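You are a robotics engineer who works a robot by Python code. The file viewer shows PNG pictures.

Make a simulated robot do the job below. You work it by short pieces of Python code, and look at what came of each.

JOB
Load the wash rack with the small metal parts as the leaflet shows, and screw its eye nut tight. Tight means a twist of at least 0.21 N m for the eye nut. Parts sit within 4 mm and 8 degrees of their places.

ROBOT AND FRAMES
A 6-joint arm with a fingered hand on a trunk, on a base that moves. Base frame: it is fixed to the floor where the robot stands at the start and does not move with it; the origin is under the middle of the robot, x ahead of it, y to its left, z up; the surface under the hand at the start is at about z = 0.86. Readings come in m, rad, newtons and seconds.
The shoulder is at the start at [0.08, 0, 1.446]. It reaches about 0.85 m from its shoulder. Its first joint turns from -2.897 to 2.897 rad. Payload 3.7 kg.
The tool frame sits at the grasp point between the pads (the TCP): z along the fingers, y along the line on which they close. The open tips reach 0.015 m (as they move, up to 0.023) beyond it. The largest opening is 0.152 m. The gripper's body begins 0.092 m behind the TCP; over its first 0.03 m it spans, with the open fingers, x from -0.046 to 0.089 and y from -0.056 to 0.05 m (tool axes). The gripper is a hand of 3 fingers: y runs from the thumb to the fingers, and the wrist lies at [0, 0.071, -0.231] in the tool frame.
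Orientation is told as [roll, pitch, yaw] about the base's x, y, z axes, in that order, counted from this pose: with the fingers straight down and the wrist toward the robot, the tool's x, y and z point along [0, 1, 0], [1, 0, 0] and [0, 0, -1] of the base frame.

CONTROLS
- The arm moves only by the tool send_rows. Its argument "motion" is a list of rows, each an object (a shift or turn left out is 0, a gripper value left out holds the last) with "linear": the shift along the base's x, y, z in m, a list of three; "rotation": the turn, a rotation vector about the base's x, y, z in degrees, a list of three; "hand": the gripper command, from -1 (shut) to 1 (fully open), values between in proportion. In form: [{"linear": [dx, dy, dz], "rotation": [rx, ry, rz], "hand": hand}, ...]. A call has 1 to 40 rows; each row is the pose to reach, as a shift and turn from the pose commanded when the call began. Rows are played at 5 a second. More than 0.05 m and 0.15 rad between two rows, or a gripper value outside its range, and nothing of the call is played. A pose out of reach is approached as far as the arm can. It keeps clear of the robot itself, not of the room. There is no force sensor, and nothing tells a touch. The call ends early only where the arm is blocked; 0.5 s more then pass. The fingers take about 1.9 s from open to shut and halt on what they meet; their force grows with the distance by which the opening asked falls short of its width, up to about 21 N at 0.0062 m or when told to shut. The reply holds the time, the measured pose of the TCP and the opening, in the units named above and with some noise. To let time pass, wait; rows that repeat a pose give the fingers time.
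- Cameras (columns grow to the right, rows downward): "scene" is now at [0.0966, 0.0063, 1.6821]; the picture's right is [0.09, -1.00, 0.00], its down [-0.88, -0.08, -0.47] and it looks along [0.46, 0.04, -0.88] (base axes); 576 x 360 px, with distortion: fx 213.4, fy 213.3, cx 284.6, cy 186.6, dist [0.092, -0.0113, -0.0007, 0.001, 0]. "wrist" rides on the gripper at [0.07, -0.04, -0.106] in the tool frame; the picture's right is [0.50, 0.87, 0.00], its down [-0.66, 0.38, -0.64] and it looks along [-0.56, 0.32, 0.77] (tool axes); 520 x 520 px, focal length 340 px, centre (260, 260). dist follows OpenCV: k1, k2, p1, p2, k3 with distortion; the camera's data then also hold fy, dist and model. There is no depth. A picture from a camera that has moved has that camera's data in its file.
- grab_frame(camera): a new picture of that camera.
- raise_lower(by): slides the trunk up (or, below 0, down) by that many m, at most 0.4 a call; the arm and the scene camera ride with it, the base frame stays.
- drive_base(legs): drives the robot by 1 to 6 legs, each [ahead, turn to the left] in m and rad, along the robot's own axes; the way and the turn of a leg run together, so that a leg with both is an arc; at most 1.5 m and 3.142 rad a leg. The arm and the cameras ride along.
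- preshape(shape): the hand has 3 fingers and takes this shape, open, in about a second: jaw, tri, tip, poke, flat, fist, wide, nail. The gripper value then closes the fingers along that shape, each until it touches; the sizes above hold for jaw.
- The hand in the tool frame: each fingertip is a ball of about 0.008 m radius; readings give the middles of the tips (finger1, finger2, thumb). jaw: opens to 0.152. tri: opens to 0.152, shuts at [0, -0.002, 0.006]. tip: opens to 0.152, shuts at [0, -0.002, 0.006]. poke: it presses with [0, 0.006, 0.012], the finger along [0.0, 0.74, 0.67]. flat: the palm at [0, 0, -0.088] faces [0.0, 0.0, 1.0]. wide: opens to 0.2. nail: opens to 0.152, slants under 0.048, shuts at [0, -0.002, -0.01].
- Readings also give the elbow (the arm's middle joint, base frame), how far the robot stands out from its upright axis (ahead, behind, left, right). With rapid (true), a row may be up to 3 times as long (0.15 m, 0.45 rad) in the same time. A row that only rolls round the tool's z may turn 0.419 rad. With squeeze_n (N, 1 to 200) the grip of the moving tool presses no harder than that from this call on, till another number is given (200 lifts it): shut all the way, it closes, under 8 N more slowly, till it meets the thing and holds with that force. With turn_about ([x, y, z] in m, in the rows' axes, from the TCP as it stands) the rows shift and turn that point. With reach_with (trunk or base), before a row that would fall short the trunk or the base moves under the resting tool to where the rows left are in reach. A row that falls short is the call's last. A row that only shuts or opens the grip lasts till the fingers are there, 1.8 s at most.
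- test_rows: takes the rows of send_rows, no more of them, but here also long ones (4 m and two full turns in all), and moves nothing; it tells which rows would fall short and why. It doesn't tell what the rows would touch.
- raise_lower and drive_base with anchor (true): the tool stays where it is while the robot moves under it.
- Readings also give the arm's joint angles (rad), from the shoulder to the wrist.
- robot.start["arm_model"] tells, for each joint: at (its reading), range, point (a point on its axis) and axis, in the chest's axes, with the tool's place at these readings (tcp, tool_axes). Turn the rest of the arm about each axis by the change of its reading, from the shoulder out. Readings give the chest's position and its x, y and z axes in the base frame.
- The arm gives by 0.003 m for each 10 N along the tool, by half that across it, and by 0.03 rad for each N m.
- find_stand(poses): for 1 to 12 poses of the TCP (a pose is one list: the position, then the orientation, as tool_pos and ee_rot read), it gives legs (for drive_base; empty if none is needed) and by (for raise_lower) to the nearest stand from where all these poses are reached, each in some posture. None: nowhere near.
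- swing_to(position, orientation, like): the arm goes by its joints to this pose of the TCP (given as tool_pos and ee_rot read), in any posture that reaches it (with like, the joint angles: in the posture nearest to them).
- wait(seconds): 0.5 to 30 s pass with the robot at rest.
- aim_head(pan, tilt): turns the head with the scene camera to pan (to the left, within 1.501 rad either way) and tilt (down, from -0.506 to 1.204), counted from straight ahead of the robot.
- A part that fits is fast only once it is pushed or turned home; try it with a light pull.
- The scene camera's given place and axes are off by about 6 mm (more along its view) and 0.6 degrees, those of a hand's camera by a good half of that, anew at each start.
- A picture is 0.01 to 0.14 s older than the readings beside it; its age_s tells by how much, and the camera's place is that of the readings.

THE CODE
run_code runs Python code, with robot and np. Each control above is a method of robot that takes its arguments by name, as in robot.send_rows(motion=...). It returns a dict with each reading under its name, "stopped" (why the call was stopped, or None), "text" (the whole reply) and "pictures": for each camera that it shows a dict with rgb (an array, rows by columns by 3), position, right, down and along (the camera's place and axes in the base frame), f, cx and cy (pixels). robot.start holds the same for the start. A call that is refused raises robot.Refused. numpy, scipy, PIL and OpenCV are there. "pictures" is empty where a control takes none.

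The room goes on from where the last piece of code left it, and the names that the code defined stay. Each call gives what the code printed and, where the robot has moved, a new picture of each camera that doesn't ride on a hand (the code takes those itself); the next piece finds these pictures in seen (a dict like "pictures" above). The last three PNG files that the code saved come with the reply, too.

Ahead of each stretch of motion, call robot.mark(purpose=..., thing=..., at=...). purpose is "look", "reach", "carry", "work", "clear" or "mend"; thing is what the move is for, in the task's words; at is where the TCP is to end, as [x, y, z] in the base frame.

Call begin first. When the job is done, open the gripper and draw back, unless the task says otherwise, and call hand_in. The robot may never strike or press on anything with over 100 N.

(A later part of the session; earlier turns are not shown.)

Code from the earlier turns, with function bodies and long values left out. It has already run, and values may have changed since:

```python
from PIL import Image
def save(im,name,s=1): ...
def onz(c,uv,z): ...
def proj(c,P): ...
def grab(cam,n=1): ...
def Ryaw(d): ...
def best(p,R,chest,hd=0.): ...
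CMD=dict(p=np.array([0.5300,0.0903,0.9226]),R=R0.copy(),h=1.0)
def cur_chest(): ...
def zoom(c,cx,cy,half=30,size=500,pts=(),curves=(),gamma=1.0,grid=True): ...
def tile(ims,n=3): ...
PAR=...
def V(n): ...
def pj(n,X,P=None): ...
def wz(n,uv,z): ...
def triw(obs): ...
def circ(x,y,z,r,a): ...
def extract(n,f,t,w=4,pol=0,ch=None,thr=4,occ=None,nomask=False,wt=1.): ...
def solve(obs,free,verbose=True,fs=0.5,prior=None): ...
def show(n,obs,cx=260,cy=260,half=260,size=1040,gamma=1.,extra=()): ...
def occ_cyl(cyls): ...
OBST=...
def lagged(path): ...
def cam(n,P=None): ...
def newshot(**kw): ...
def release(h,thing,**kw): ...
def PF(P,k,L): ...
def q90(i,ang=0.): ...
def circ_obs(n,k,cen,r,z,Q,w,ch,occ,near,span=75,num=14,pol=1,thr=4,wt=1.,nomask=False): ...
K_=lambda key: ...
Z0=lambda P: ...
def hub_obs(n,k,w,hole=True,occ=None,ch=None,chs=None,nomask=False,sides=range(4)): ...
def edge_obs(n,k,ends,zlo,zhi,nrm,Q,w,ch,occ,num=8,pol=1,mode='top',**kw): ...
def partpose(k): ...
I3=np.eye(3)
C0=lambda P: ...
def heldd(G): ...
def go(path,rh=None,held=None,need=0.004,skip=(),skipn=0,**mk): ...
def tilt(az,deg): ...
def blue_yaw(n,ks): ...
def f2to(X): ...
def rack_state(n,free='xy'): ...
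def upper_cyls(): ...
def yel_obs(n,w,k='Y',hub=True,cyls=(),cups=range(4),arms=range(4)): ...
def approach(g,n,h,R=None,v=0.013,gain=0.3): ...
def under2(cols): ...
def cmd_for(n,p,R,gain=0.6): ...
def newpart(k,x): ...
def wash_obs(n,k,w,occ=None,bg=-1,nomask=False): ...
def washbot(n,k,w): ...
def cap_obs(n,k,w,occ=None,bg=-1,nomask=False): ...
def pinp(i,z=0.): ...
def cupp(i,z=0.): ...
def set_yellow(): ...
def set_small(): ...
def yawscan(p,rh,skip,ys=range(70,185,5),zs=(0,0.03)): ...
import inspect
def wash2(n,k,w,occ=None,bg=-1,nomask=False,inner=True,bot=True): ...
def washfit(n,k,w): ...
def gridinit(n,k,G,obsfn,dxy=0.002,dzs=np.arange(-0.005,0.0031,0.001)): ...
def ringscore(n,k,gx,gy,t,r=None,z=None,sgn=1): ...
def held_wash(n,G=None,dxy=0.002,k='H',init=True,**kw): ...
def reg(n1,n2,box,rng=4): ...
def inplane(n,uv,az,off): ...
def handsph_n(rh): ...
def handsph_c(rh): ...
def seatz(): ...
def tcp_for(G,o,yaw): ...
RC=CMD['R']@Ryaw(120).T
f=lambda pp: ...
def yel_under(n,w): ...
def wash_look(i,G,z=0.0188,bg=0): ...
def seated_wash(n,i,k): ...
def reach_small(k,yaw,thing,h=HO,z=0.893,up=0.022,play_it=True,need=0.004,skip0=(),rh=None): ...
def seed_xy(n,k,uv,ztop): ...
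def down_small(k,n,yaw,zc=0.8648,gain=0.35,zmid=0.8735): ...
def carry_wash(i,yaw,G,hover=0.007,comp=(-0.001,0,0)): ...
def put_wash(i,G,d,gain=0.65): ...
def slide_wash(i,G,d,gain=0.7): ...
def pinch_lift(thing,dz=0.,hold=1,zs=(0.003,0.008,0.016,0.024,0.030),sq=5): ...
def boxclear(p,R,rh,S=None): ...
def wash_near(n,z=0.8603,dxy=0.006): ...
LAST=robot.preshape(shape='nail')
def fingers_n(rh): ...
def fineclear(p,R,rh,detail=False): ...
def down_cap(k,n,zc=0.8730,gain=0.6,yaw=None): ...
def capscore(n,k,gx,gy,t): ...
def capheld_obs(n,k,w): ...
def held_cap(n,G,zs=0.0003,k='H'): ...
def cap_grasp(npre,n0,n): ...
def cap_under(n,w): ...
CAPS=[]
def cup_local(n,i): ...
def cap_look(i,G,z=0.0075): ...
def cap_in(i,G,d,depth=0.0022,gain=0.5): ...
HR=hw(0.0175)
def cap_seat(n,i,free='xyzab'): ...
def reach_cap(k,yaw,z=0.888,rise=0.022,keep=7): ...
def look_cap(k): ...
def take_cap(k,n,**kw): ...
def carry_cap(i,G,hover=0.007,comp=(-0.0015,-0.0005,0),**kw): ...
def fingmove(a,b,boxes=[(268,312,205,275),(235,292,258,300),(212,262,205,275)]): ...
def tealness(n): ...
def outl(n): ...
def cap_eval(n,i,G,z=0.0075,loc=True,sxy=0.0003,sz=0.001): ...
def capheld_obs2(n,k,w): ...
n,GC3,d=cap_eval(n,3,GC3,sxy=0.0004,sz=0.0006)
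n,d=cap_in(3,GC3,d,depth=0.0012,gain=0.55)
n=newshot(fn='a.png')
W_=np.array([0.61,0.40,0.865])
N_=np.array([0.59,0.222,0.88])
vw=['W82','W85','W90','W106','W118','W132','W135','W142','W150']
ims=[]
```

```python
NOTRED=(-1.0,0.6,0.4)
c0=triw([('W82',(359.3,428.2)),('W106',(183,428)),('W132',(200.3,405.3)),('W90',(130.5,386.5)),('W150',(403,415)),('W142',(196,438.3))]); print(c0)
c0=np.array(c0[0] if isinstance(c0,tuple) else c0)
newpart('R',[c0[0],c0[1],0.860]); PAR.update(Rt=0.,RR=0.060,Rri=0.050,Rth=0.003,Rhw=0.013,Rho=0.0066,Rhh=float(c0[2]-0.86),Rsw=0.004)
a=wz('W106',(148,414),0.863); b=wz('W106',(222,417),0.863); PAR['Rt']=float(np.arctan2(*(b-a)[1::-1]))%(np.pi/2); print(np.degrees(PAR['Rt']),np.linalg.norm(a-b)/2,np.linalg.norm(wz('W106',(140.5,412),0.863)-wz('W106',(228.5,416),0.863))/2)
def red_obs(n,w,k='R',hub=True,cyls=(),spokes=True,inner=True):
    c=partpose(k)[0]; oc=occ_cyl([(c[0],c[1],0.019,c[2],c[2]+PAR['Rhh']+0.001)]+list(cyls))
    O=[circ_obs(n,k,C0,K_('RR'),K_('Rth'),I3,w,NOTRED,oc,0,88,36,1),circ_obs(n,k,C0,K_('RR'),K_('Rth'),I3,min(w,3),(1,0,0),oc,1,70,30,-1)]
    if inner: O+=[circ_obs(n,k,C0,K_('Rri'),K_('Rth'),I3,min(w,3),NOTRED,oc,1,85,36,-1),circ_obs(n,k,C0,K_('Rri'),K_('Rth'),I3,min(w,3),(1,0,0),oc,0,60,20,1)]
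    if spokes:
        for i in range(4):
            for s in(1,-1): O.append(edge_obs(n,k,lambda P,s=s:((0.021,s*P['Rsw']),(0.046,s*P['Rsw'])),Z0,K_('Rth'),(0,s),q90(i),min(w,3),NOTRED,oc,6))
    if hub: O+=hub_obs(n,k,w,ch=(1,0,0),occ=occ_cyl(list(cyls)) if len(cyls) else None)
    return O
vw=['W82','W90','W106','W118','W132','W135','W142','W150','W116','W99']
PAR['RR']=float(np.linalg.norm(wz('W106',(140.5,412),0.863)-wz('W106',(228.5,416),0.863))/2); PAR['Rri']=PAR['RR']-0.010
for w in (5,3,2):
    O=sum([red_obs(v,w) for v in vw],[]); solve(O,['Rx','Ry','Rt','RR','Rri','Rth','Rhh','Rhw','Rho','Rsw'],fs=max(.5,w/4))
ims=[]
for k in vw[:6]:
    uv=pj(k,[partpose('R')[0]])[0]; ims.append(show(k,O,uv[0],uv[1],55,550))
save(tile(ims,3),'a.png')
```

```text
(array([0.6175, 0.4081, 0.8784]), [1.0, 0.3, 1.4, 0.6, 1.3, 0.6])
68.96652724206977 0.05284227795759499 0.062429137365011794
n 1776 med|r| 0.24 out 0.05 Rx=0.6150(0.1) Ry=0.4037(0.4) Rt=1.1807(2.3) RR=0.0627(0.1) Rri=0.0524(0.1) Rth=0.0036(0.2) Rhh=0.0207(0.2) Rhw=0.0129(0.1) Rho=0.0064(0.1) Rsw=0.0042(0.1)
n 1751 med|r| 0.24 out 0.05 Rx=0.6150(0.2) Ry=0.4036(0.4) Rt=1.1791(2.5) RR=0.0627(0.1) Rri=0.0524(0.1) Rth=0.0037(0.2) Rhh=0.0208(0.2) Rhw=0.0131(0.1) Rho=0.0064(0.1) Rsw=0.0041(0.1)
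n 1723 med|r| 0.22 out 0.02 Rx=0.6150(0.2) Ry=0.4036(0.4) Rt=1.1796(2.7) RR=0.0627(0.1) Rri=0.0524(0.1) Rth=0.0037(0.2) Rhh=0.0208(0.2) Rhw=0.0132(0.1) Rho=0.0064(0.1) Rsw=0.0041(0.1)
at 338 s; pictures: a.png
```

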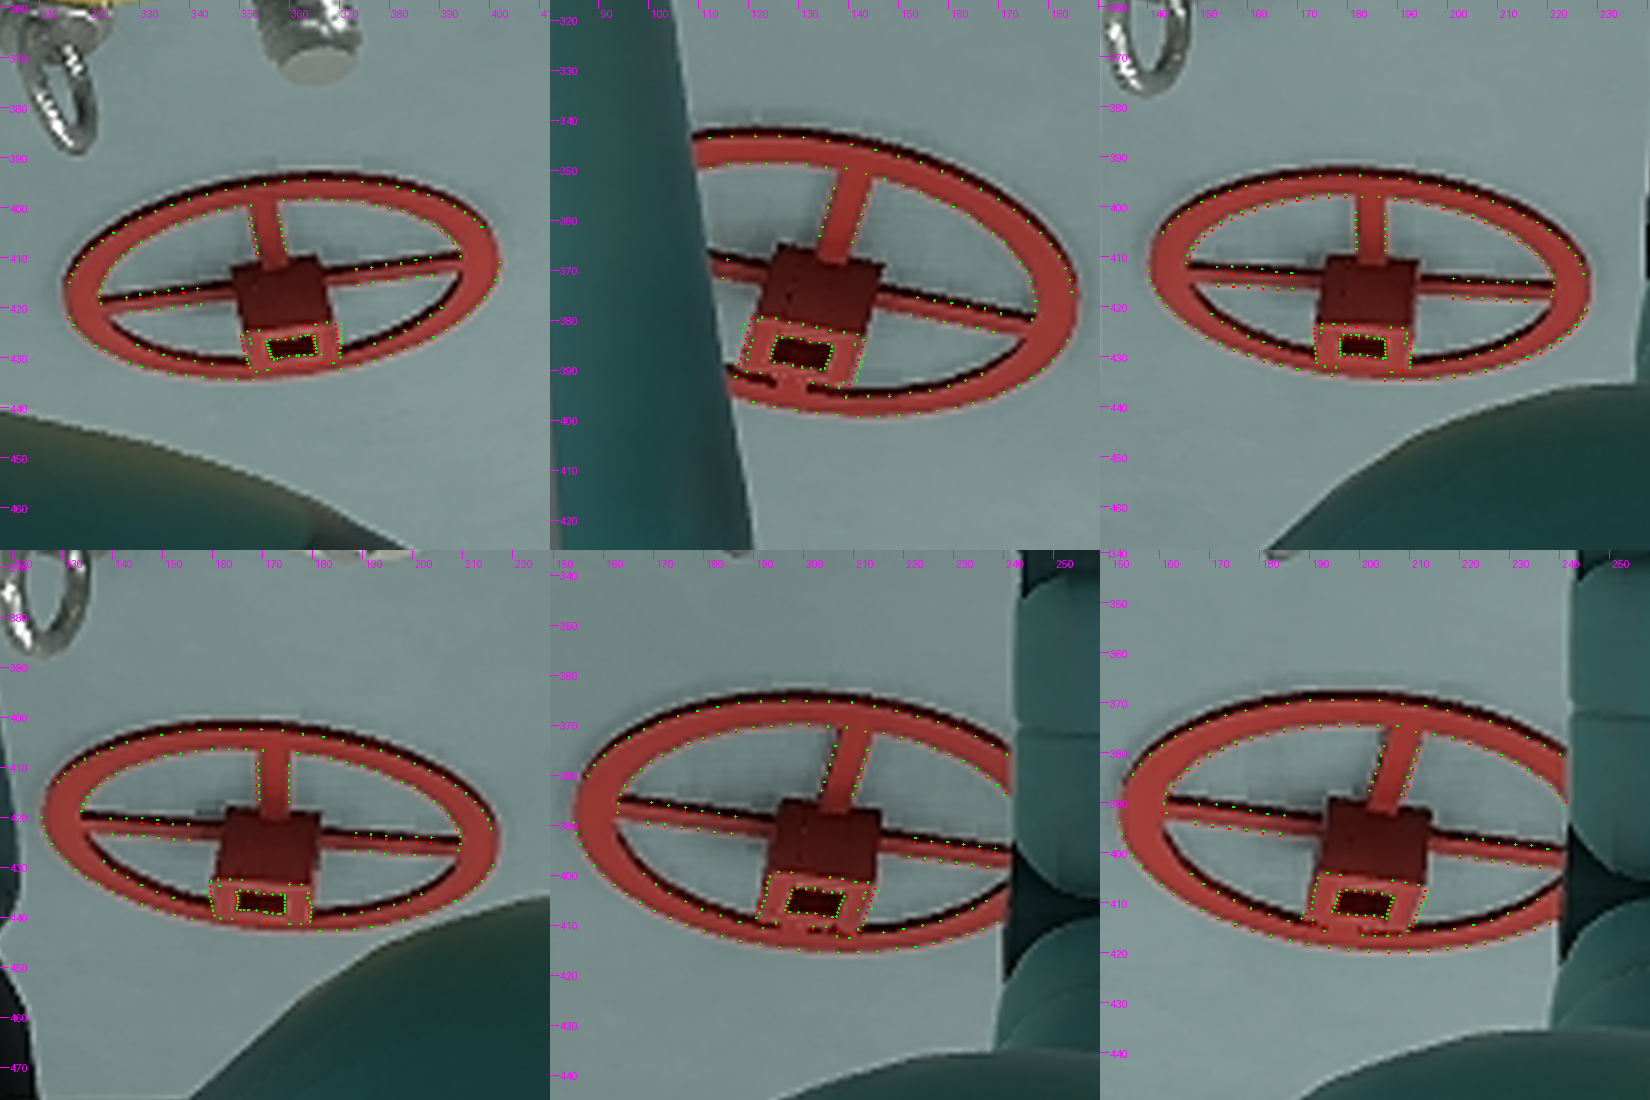

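```python
top=triw([('W98',(144.3,332.2)),('W100',(138.5,344.3)),('W106',(139.7,377.7)),('W132',(186.5,336.3)),('W150',(355.8,372.3)),('W116',(133,372.2))]); print(top)
newpart('N',[0.592,0.2235,0.860]); PAR.update(Nr=0.014,Nh=0.016,Nr2=0.0125,Nh2=0.019,NE=0.0115,Ne=0.0022,NEz=0.031,Nt=np.radians(75))
def nut_obs(n,w,k='N',bg=1,eye=True,occ=None):
    O=[circ_obs(n,k,C0,K_('Nr'),Z0,I3,w,None,occ,1,80,20,bg,thr=2.5)]
    o=cam(n)[0]; c=partpose(k)[0]; az=np.arctan2(o[1]-c[1],o[0]-c[0]); da=np.arccos(PAR['Nr']/np.hypot(*(o-c)[:2]))
    for s in(1,-1):
        a=az+s*da-PAR[k+'t']; f=lambda P,t,a=a:PF(P,k,np.c_[np.full(len(t),P['Nr']*np.cos(a)),np.full(len(t),P['Nr']*np.sin(a)),t*P['Nh']])
        O.append(extract(n,f,np.linspace(0.15,0.85,6),min(w,3),0,thr=2.5,occ=occ))
    return O
def nut_curves(n,k='N'):
    t=np.linspace(0,2*np.pi,50); cv=[pj(n,PF(PAR,k,circ(0,0,z,r,t))) for z,r in((0,PAR['Nr']),(PAR['Nh'],PAR['Nr']),(PAR['Nh2'],PAR['Nr2']))]
    cv.append(pj(n,PF(PAR,k,np.c_[PAR['NE']*np.cos(t),0*t,PAR['NEz']+PAR['NE']*np.sin(t)]))); return cv
nv=['W98','W100','W132','W150','W135','W106','W116','W154']
for w in(5,3,2):
    O=sum([nut_obs(v,w) for v in nv],[]); solve(O,['Nx','Ny','Nr'],fs=max(.5,w/4))
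ims=[]
for k in nv[:6]:
    uv=pj(k,[partpose('N')[0]+[0,0,0.02]])[0]; ims.append(zoom(V(k),uv[0],uv[1],33,550,curves=nut_curves(k)))
save(tile(ims,3),'b.png')
```

```text
(array([0.5844, 0.233 , 0.9055]), [0.6, 0.6, 1.2, 0.3, 1.1, 0.5])
n 219 med|r| 1.26 out 0.45 Nx=0.5902(0.1) Ny=0.2254(0.2) Nr=0.0137(0.1)
n 217 med|r| 1.13 out 0.38 Nx=0.5895(0.1) Ny=0.2256(0.2) Nr=0.0141(0.1)
n 203 med|r| 0.74 out 0.19 Nx=0.5893(0.1) Ny=0.2253(0.2) Nr=0.0143(0.1)
at 338 s; pictures: b.png
```

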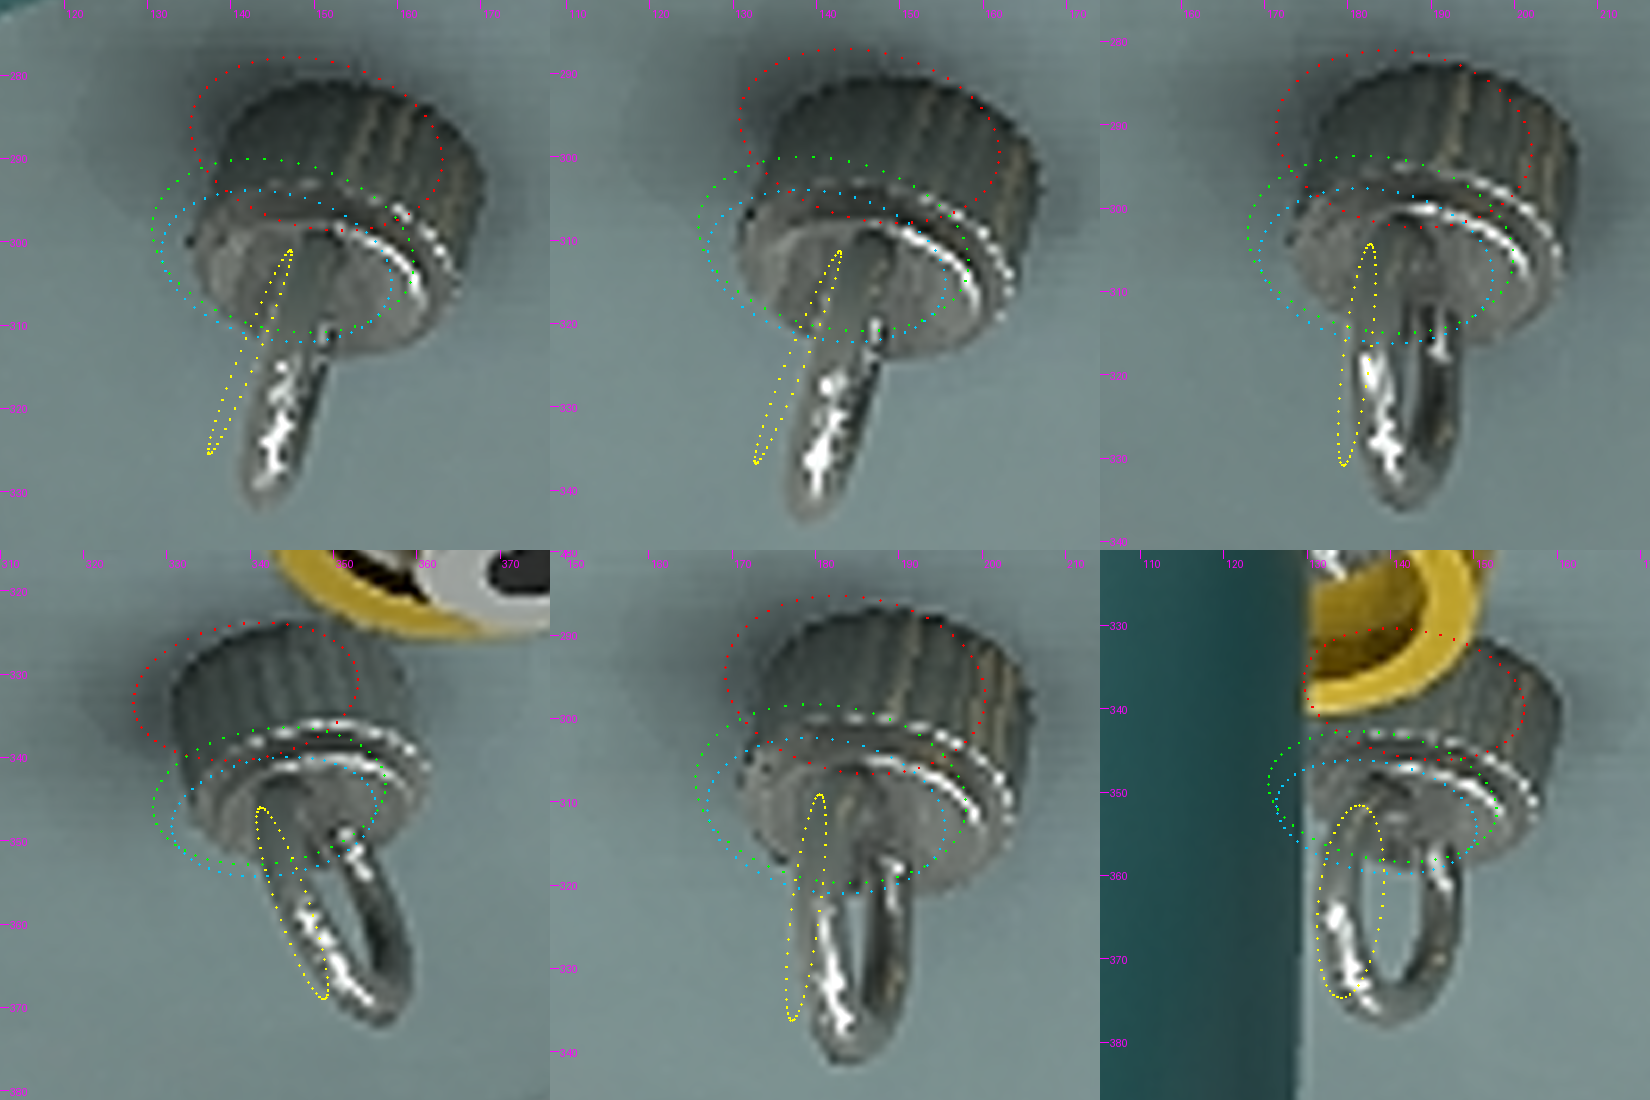

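```python
PAR.update(Nx=0.5845,Ny=0.2275,Nr=0.014,Nt=np.radians(80),NEz=0.0325)
for w in(4,3,2):
    O=sum([nut_obs(v,w) for v in nv[:5]],[]); solve(O,['Nx','Ny','Nr'],fs=max(.5,w/4))
ims=[]
for k in nv[:6]:
    uv=pj(k,[partpose('N')[0]+[0,0,0.02]])[0]; ims.append(zoom(V(k),uv[0],uv[1],33,550,curves=nut_curves(k)))
save(tile(ims,3),'b.png')
print(robot.start['arm_model'])
```

```text
n 160 med|r| 0.23 out 0.07 Nx=0.5850(0.1) Ny=0.2282(0.2) Nr=0.0147(0.1)
n 160 med|r| 0.21 out 0.06 Nx=0.5850(0.1) Ny=0.2283(0.2) Nr=0.0148(0.1)
n 156 med|r| 0.21 out 0.04 Nx=0.5850(0.1) Ny=0.2283(0.2) Nr=0.0148(0.1)
{'at': [-0.17209, 0.86551, 0.0, 0.45658, 0.12182, -2.0101, 0.18448], 'range': [[-2.86234, 2.86234], [-1.15192, 2.16421], [0.0, 0.0], [0.03491, 2.56563], [-2.86234, 2.86234], [-2.00713, 0.95993], [-3.00197, 3.00197]], 'point': [[0.0799, -0.0001, 0.0983], [0.0799, 0.0, 0.0001], [0.1567, 0.0133, -0.0663], [0.3584, 0.0484, -0.1945], [0.4298, 0.0608, -0.2491], [0.5998, 0.0903, -0.2929], [0.5548, 0.0903, -0.3465]], 'axis': [[0.0, 0.0, -1.0], [0.1713, -0.9852, 0.0], [0.0, 0.0, 0.0], [0.1713, -0.9852, 0.0], [0.9549, 0.166, -0.2461], [0.1405, -0.983, -0.1179], [-0.6427, 0.0, -0.7661]], 'slides': [False, False, False, False, False, False, False], 'tcp': [0.5291, 0.0903, -0.5234], 'tool_axes': [[0.0, 1.0, 0.0], [1.0, 0.0, 0.0001], [0.0001, 0.0, -1.0]]}
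at 338 s; pictures: b.png
```

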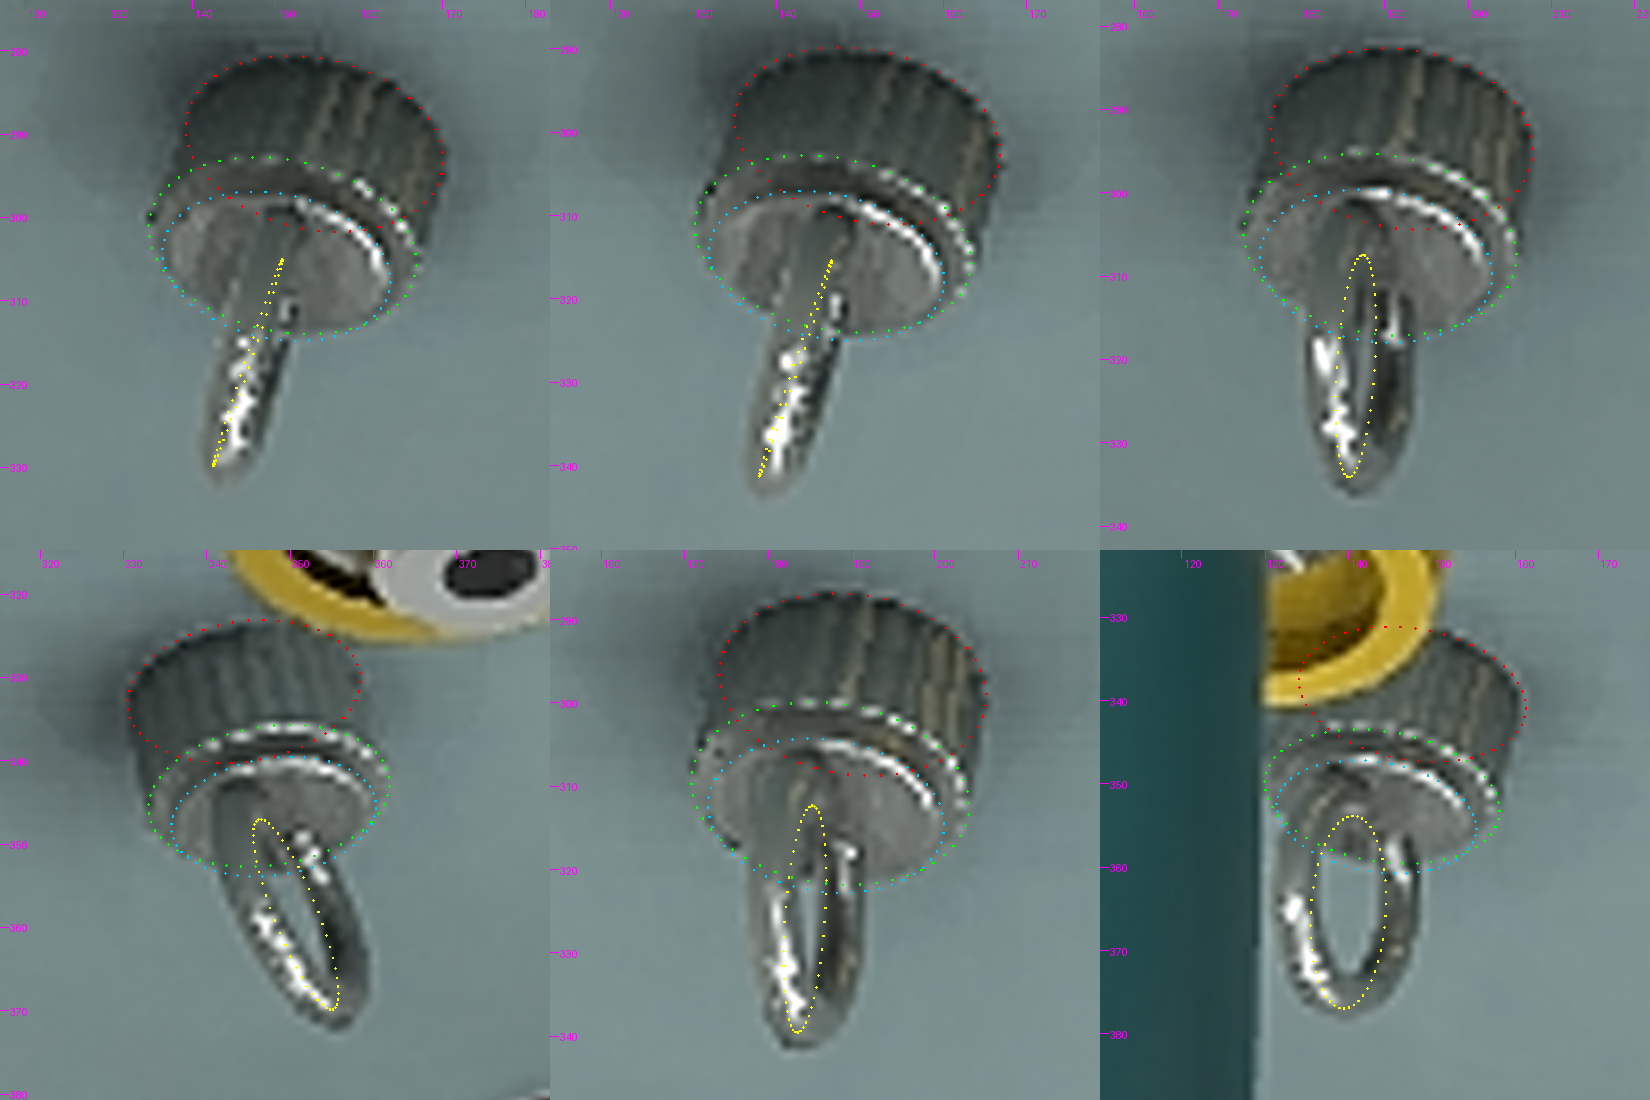

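```python
PAR.update(NE=0.0125,NEz=0.0315,Nt=np.radians(86)); OBST['nut']=[(PAR['Nx'],PAR['Ny'],0.015,0.86,0.907)]
OBST['wheel']=[(PAR['Rx'],PAR['Ry'],0.063,0.86,0.864),(PAR['Rx'],PAR['Ry'],0.0185,0.86,0.881)]
def window(D,z,cz,mm=0.06):
    ok=[y for y in range(-10,200,2) if (lambda q:q[1]>mm and q[0][6]<0.3)(best(np.array([0.08+D,0,z]),Ryaw(y),np.array([0,0,cz]),0.))]
    if not ok: return None
    runs=np.split(ok,np.where(np.diff(ok)>2)[0]+1); r=max(runs,key=len); return int(r[0]),int(r[-1])
for D in (0.39,0.42,0.44,0.46,0.47,0.48,0.49,0.50,0.52):
    print(D,'nut',window(D,1.025,1.475),window(D,1.045,1.475),'hover',window(D,1.07,1.475),'| table',[(cz,window(D,0.877,cz)) for cz in(1.475,1.42,1.36)])
for D in (0.54,0.56,0.58,0.60): print(D,[(cz,window(D,0.877,cz)) for cz in(1.475,1.42,1.36,1.3,1.24)])
print(LAST['stands out'],LAST['trunk travel left (down, up)'])
ims=[]
for k in ('S0','S1','S2','S3'):
    c=globals()[k]; ims.append(np.asarray(Image.fromarray(c['rgb'].astype(np.uint8)).resize((864,540),Image.LANCZOS)))
save(tile(ims,2),'a.png')
```

```text
0.39 nut (102, 168) (108, 168) hover (114, 166) | table [(1.475, (42, 172)), (1.42, (74, 170)), (1.36, (92, 168))]
0.42 nut (96, 168) (102, 168) hover (110, 166) | table [(1.475, (34, 172)), (1.42, (66, 170)), (1.36, (88, 168))]
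0.44 nut (92, 168) (98, 168) hover (106, 166) | table [(1.475, (60, 172)), (1.42, (58, 170)), (1.36, (84, 168))]
0.46 nut (88, 168) (94, 168) hover (100, 166) | table [(1.475, (78, 172)), (1.42, (38, 170)), (1.36, (78, 170))]
0.47 nut (86, 168) (92, 168) hover (98, 166) | table [(1.475, (86, 172)), (1.42, (52, 170)), (1.36, (74, 170))]
0.48 nut (82, 168) (90, 168) hover (96, 168) | table [(1.475, (94, 172)), (1.42, (62, 170)), (1.36, (70, 170))]
0.49 nut (80, 168) (86, 168) hover (94, 168) | table [(1.475, (102, 172)), (1.42, (72, 170)), (1.36, (64, 170))]
0.5 nut (74, 168) (82, 168) hover (90, 168) | table [(1.475, (110, 172)), (1.42, (80, 170)), (1.36, (48, 170))]
0.52 nut (56, 168) (72, 168) hover (82, 168) | table [(1.475, (128, 172)), (1.42, (96, 172)), (1.36, (70, 170))]
0.54 [(1.475, (150, 174)), (1.42, (112, 172)), (1.36, (86, 170)), (1.3, (66, 168)), (1.24, (86, 166))]
0.56 [(1.475, None), (1.42, (130, 172)), (1.36, (102, 170)), (1.3, (84, 168)), (1.24, (68, 168))]
0.58 [(1.475, None), (1.42, (154, 172)), (1.36, (120, 170)), (1.3, (100, 170)), (1.24, (86, 168))]
0.6 [(1.475, None), (1.42, None), (1.36, (138, 172)), (1.3, (116, 170)), (1.24, (102, 168))]
[0.565, 0.268, 0.304, 0.304] [-0.835, 0.005]
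at 338 s; pictures: a.png
```

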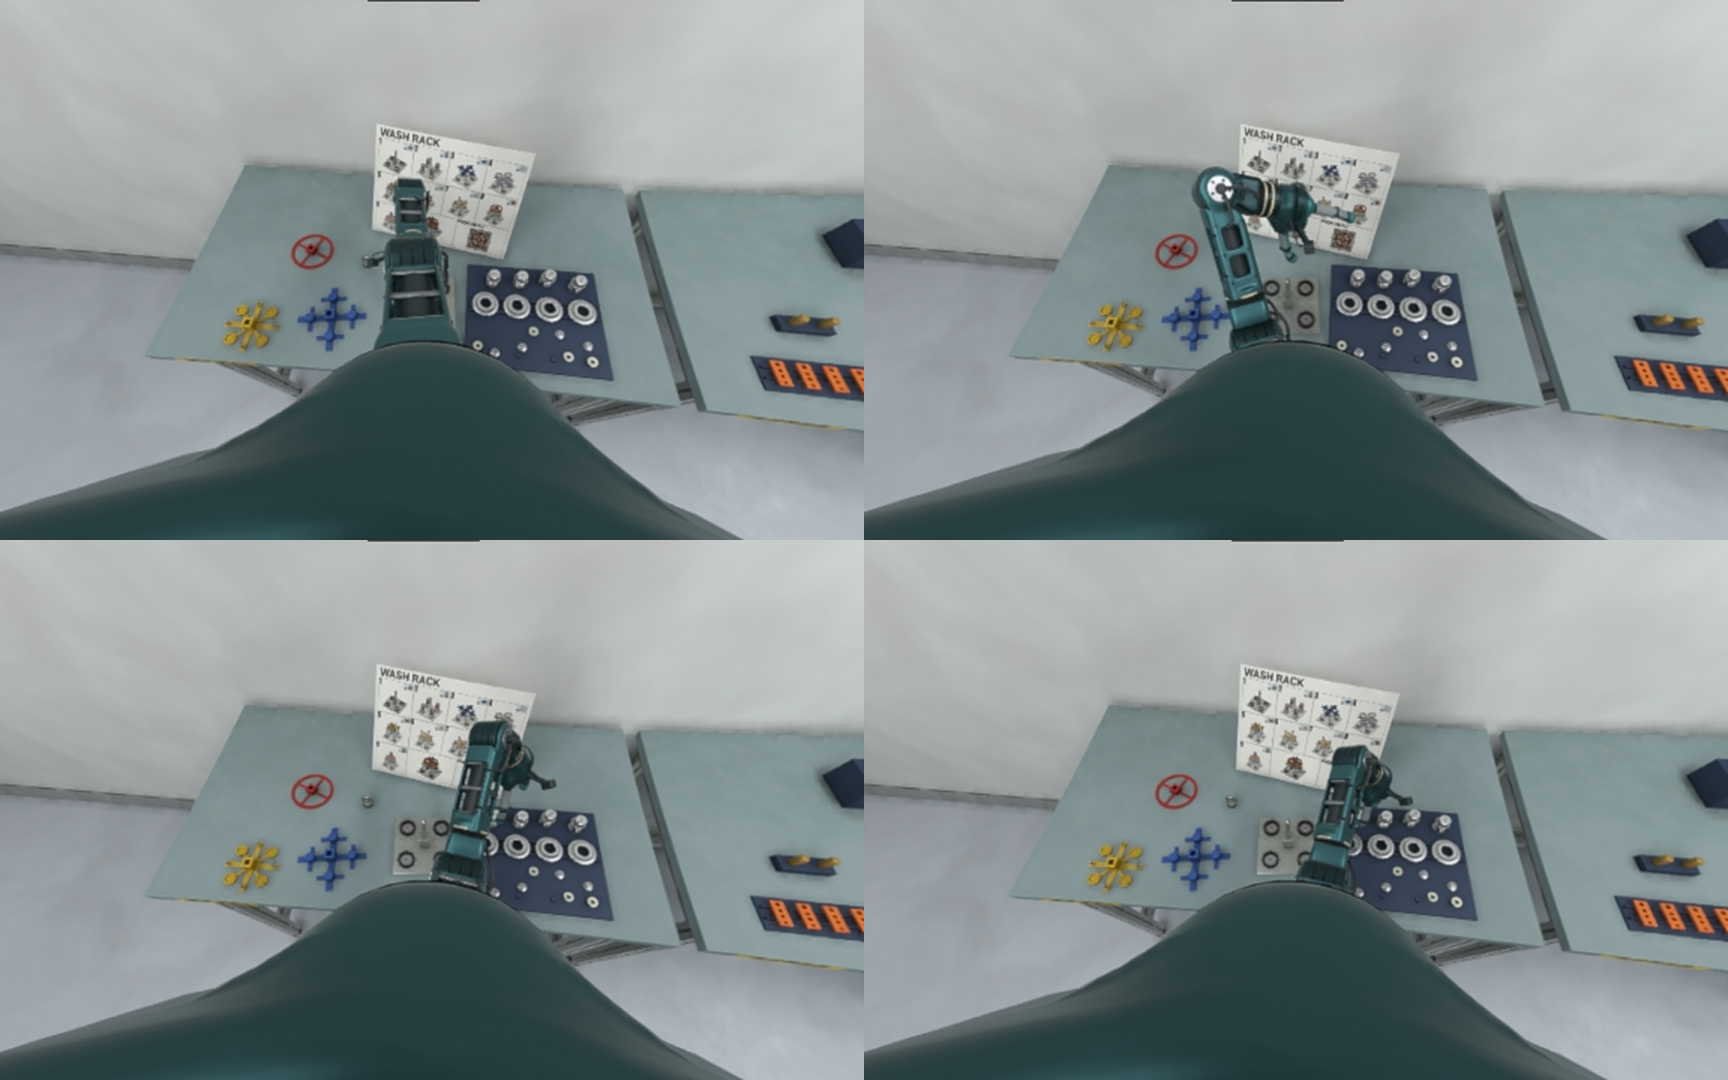

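```python
for D in (0.50,0.51,0.52,0.53,0.54,0.55,0.56): print(D,[(z,window(D,z,1.473)) for z in (1.008,1.02,1.03,1.045)])
wp=partpose('R')[0]; ch=cur_chest()
print('wheel yaw',np.degrees(PAR['Rt']),'az',np.degrees(np.arctan2(wp[1],wp[0]-0.08)))
for cz in (1.30,1.26,1.22,1.18,1.14):
    print(cz,[(y,[round(best(np.r_[wp[:2],z],Ryaw(y),np.r_[ch[:2],cz],0.)[1],2) for z in(0.878,0.91,0.95)]) for y in (157.6,187.6)])
npos=partpose('N')[0]
for cz in (1.473,1.44,1.41,1.38,1.35):
    print(cz,[(y,[round(best(np.r_[npos[:2],z],Ryaw(y),np.r_[ch[:2],cz],0.)[1],2) for z in(0.877,0.93)]) for y in (150,165,180,190)])
```

```text
0.5 [(1.008, (66, 168)), (1.02, (74, 168)), (1.03, (78, 168)), (1.045, (84, 168))]
0.51 [(1.008, (52, 170)), (1.02, (66, 168)), (1.03, (72, 168)), (1.045, (78, 168))]
0.52 [(1.008, (62, 170)), (1.02, (56, 168)), (1.03, (52, 168)), (1.045, (72, 168))]
0.53 [(1.008, (72, 170)), (1.02, (66, 170)), (1.03, (64, 168)), (1.045, (58, 168))]
0.54 [(1.008, (80, 170)), (1.02, (76, 170)), (1.03, (72, 170)), (1.045, (68, 168))]
0.55 [(1.008, (88, 170)), (1.02, (84, 170)), (1.03, (80, 170)), (1.045, (76, 168))]
0.56 [(1.008, (96, 170)), (1.02, (92, 170)), (1.03, (90, 170)), (1.045, (84, 170))]
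wheel yaw 67.58591259549429 az 37.03196139527338
1.3 [(157.6, [-9, -9, -9]), (187.6, [-9, -9, -9])]
1.26 [(157.6, [-9, -9, -9]), (187.6, [-9, -9, -9])]
1.22 [(157.6, [-9, -9, -9]), (187.6, [-9, -9, -9])]
1.18 [(157.6, [-9, -9, -9]), (187.6, [-9, -9, -9])]
1.14 [(157.6, [-9, -9, -9]), (187.6, [-9, -9, -9])]
1.473 [(150, [-9, np.float64(0.11)]), (165, [-9, np.float64(0.36)]), (180, [-9, np.float64(0.48)]), (190, [-9, np.float64(0.25)])]
1.44 [(150, [-9, np.float64(0.41)]), (165, [np.float64(0.16), np.float64(0.56)]), (180, [np.float64(0.33), np.float64(0.44)]), (190, [np.float64(0.29), np.float64(0.21)])]
1.41 [(150, [np.float64(0.23), np.float64(0.57)]), (165, [np.float64(0.43), np.float64(0.69)]), (180, [np.float64(0.49), np.float64(0.4)]), (190, [np.float64(0.24), np.float64(0.18)])]
1.38 [(150, [np.float64(0.46), np.float64(0.61)]), (165, [np.float64(0.6), np.float64(0.65)]), (180, [np.float64(0.43), np.float64(0.36)]), (190, [np.float64(0.2), np.float64(0.16)])]
1.35 [(150, [np.float64(0.6), np.float64(0.52)]), (165, [np.float64(0.69), np.float64(0.6)]), (180, [np.float64(0.39), np.float64(0.33)]), (190, [np.float64(0.18), np.float64(0.14)])]
at 338 s; pictures: none, as the robot has not moved
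```

```python
S=robot.grab_frame(camera='scene')['pictures']['scene']; S=grab('scene',4)
t=np.linspace(0,2*np.pi,80); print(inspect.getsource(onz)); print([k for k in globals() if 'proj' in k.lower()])
save(zoom(S,165,250,70,1100,gamma=0.8),'a.png')
print(onz(S,[(104,239.5),(166,114.5),(448,272)],0.86))
```

```text
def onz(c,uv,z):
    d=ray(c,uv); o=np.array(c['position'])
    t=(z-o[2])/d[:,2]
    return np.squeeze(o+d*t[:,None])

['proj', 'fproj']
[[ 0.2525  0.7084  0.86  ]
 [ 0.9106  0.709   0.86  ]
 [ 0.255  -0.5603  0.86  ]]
at 338 s; pictures: a.png
```

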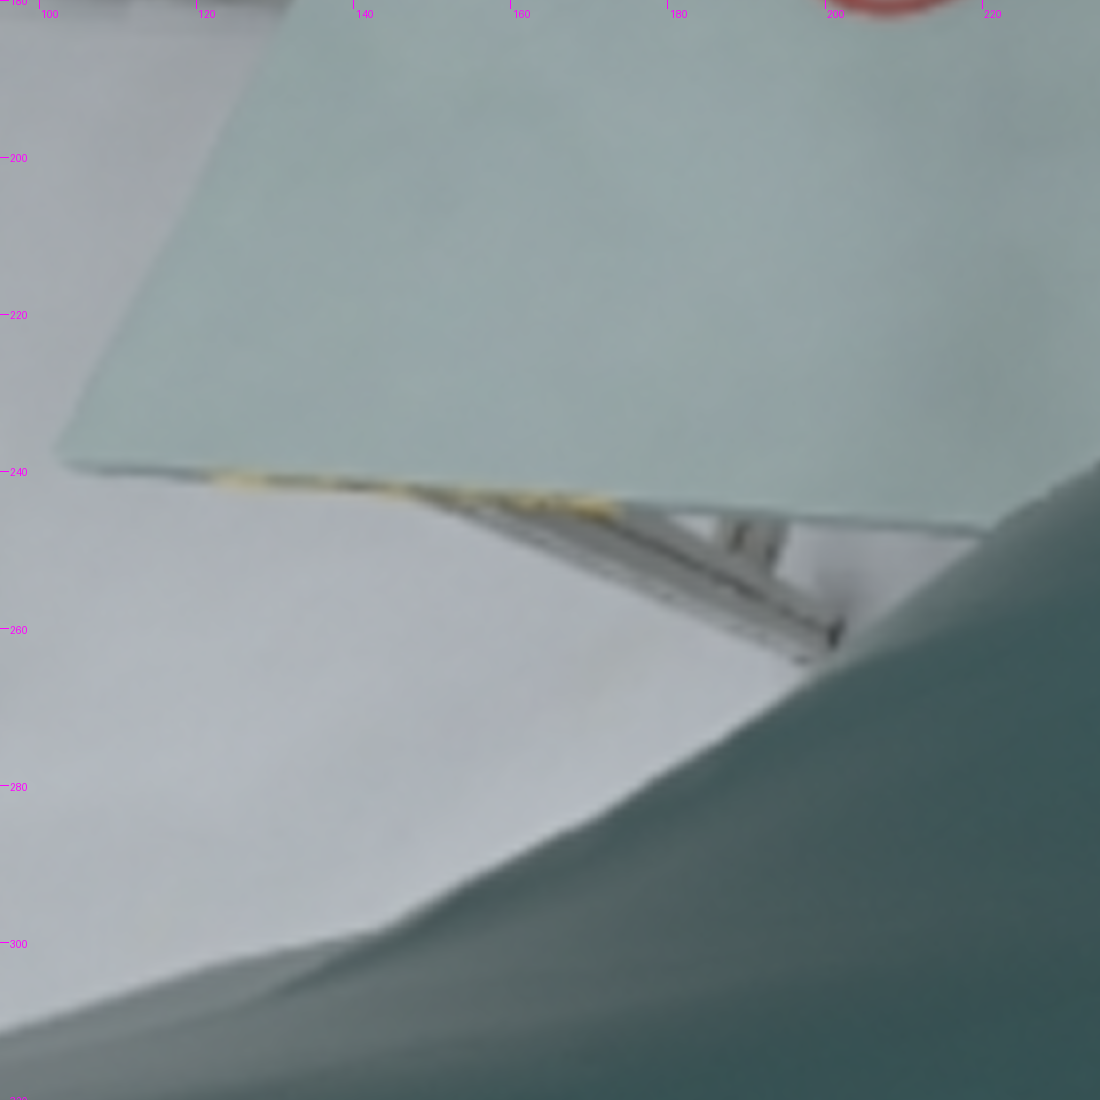

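```python
print('foot',onz(S,[(200,264),(202.5,259),(196,265)],0.0),onz(S,[(200,264),(202.5,259)],0.03))
cv=[proj(S,np.c_[x+0.31*np.cos(t),y+0.31*np.sin(t),0*t+z]) for x,y,z in((0.02,0.42,0.0),(0.02,0.42,0.25))]
save(zoom(S,150,250,140,1000,curves=cv),'a.png')
ims=[np.asarray(Image.fromarray(V(k)['rgb'].astype(np.uint8)).resize((780,780))) for k in ('W107','W113','W106','W101')]; save(tile(ims,2),'b.png')
```

```text
foot [[0.285  0.6577 0.    ]
 [0.3208 0.6497 0.    ]
 [0.2761 0.6847 0.    ]] [[0.2817 0.6463 0.03  ]
 [0.3169 0.6384 0.03  ]]
at 338 s; pictures: a.png, b.png
```

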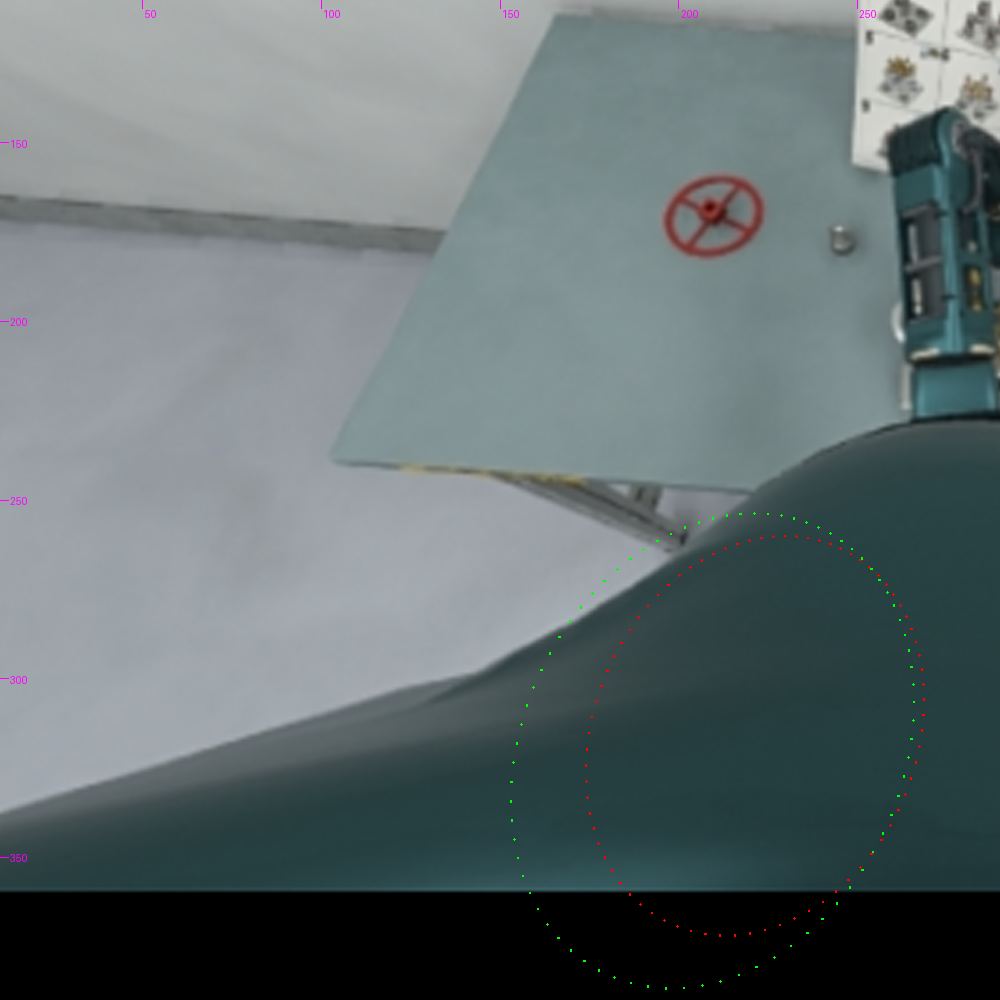

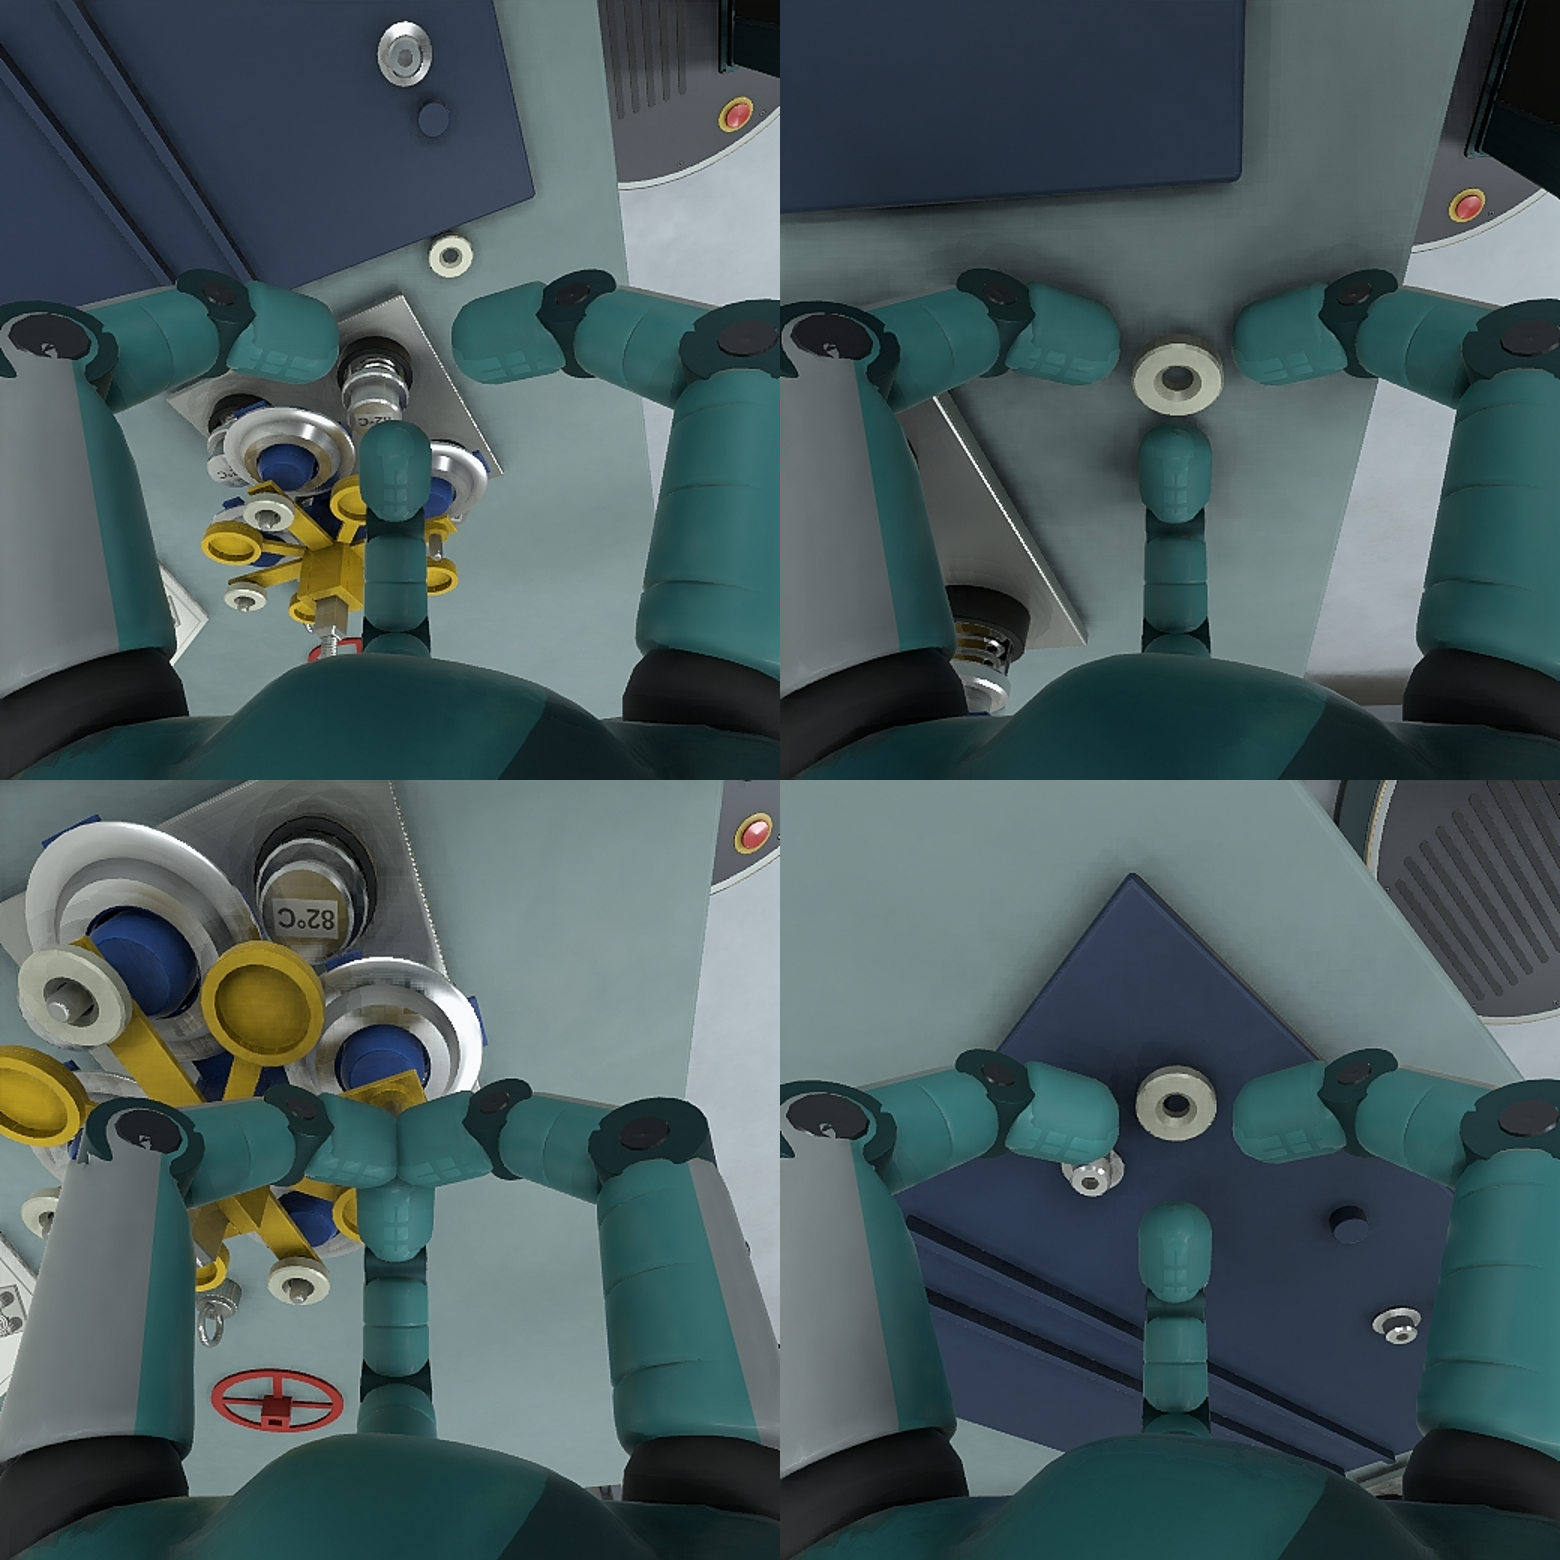

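```python
hd=np.radians(-15); chs=np.array([0.0117,0.4167,1.4727])
rk=np.array([PAR['rx'],PAR['ry']])
def scanat(p,chs,hd,ys=range(0,200,5)):
    o=[(y,best(np.array(p),Ryaw(y),chs,hd)) for y in ys]; return ' '.join(f'{y}:{q[1]:.2f}' for y,q in o if q[1]>0.03 and q[0][6]<0)
print('wheel',scanat([*wp[:2],0.878],chs,hd)); print('nut',scanat([*npos[:2],0.877],chs,hd)); print('rack hover',scanat([*rk,1.06],chs,hd)); print('rack',scanat([*rk,1.005],chs,hd)); print('stud',scanat([*rk,1.028],chs,hd))
print(LAST['robot x, y, heading'])
```

```text
wheel 135:0.16 140:0.24 145:0.30 150:0.35 155:0.39 160:0.42 165:0.36 170:0.21 175:0.05
nut 110:0.06 115:0.18 120:0.26 125:0.32 130:0.37 135:0.40 140:0.43 145:0.37 150:0.22 155:0.06
rack hover 35:0.03 40:0.07 45:0.11 50:0.14 55:0.18 60:0.22 65:0.26 70:0.30 75:0.34 80:0.38 85:0.41 90:0.45 95:0.48 100:0.50 105:0.42 110:0.34 115:0.25 120:0.16 125:0.07
rack 15:0.14 20:0.14 25:0.15 30:0.17 35:0.19 40:0.22 45:0.25 50:0.29 55:0.33 60:0.36 65:0.40 70:0.44 75:0.48 80:0.52 85:0.56 90:0.60 95:0.64 100:0.58 105:0.49 110:0.40 115:0.30 120:0.20 125:0.10
stud 20:0.04 25:0.06 30:0.09 35:0.12 40:0.15 45:0.19 50:0.22 55:0.26 60:0.30 65:0.34 70:0.38 75:0.42 80:0.46 85:0.50 90:0.53 95:0.57 100:0.55 105:0.46 110:0.37 115:0.28 120:0.19 125:0.09
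[-0.001, -0.0004, 0.003]
at 338 s; pictures: none, as the robot has not moved
```

```python
p0=CMD['p'].copy(); R=CMD['R']; h=CMD['h']
path=[(p0+[0,0,0.003],R,h),(p0+[0,0,0.010],R,h),(p0+[0,0,0.024],R,h),(p0+[0.001,0,0.044],RC@Ryaw(110),h),(p0+[0.002,0,0.064],RC@Ryaw(115),h),(p0+[0.003,0,0.078],RC@Ryaw(120),h),(p0+[0.003,0,0.084],RC@Ryaw(122),h)]
print([round(float(fineclear(p,R,0.017))*1e3,1) for p,R,h in path],[round(float(fineclear(p,R,0.017))*1e3,1) for p,R,h in lagged(path)])
ok=go(path,0.017,None,need=0.003,skipn=3,purpose='clear',thing='cap',at=path[-1][0].tolist())
n=newshot(fn='a.png'); nTop=n
```

```text
[3.9, 6.9, 10.1, 17.1, 31.6, 43.8, 48.9] [3.7, 5.2, 9.4, 13.2, 22.6, 34.9, 43.2, 46.6, 48.0]
rows 7 min margin 0.2 max dq 0.11
clear [-1, 3, 8, 15, 30, 43, 49] lag min 11.4
t=339.4 stop=None pos=[0.5117, 0.0096, 1.0546] rot=[-0.2, -0.2, 121.9] w=0.0169 q=[-0.173, 0.389, 0.0, 1.763, -0.653, -1.794, -2.222] chest=[-0.0006, -0.0002, 1.4727] err_mm [ 2.  -0.9  1. ]
   fused [0.5107 0.0097 1.0543] err [ 1.1 -0.8  0.8] rot [ 0.25 -0.01  0.14]
at 339 s; pictures: scene, a.png
```

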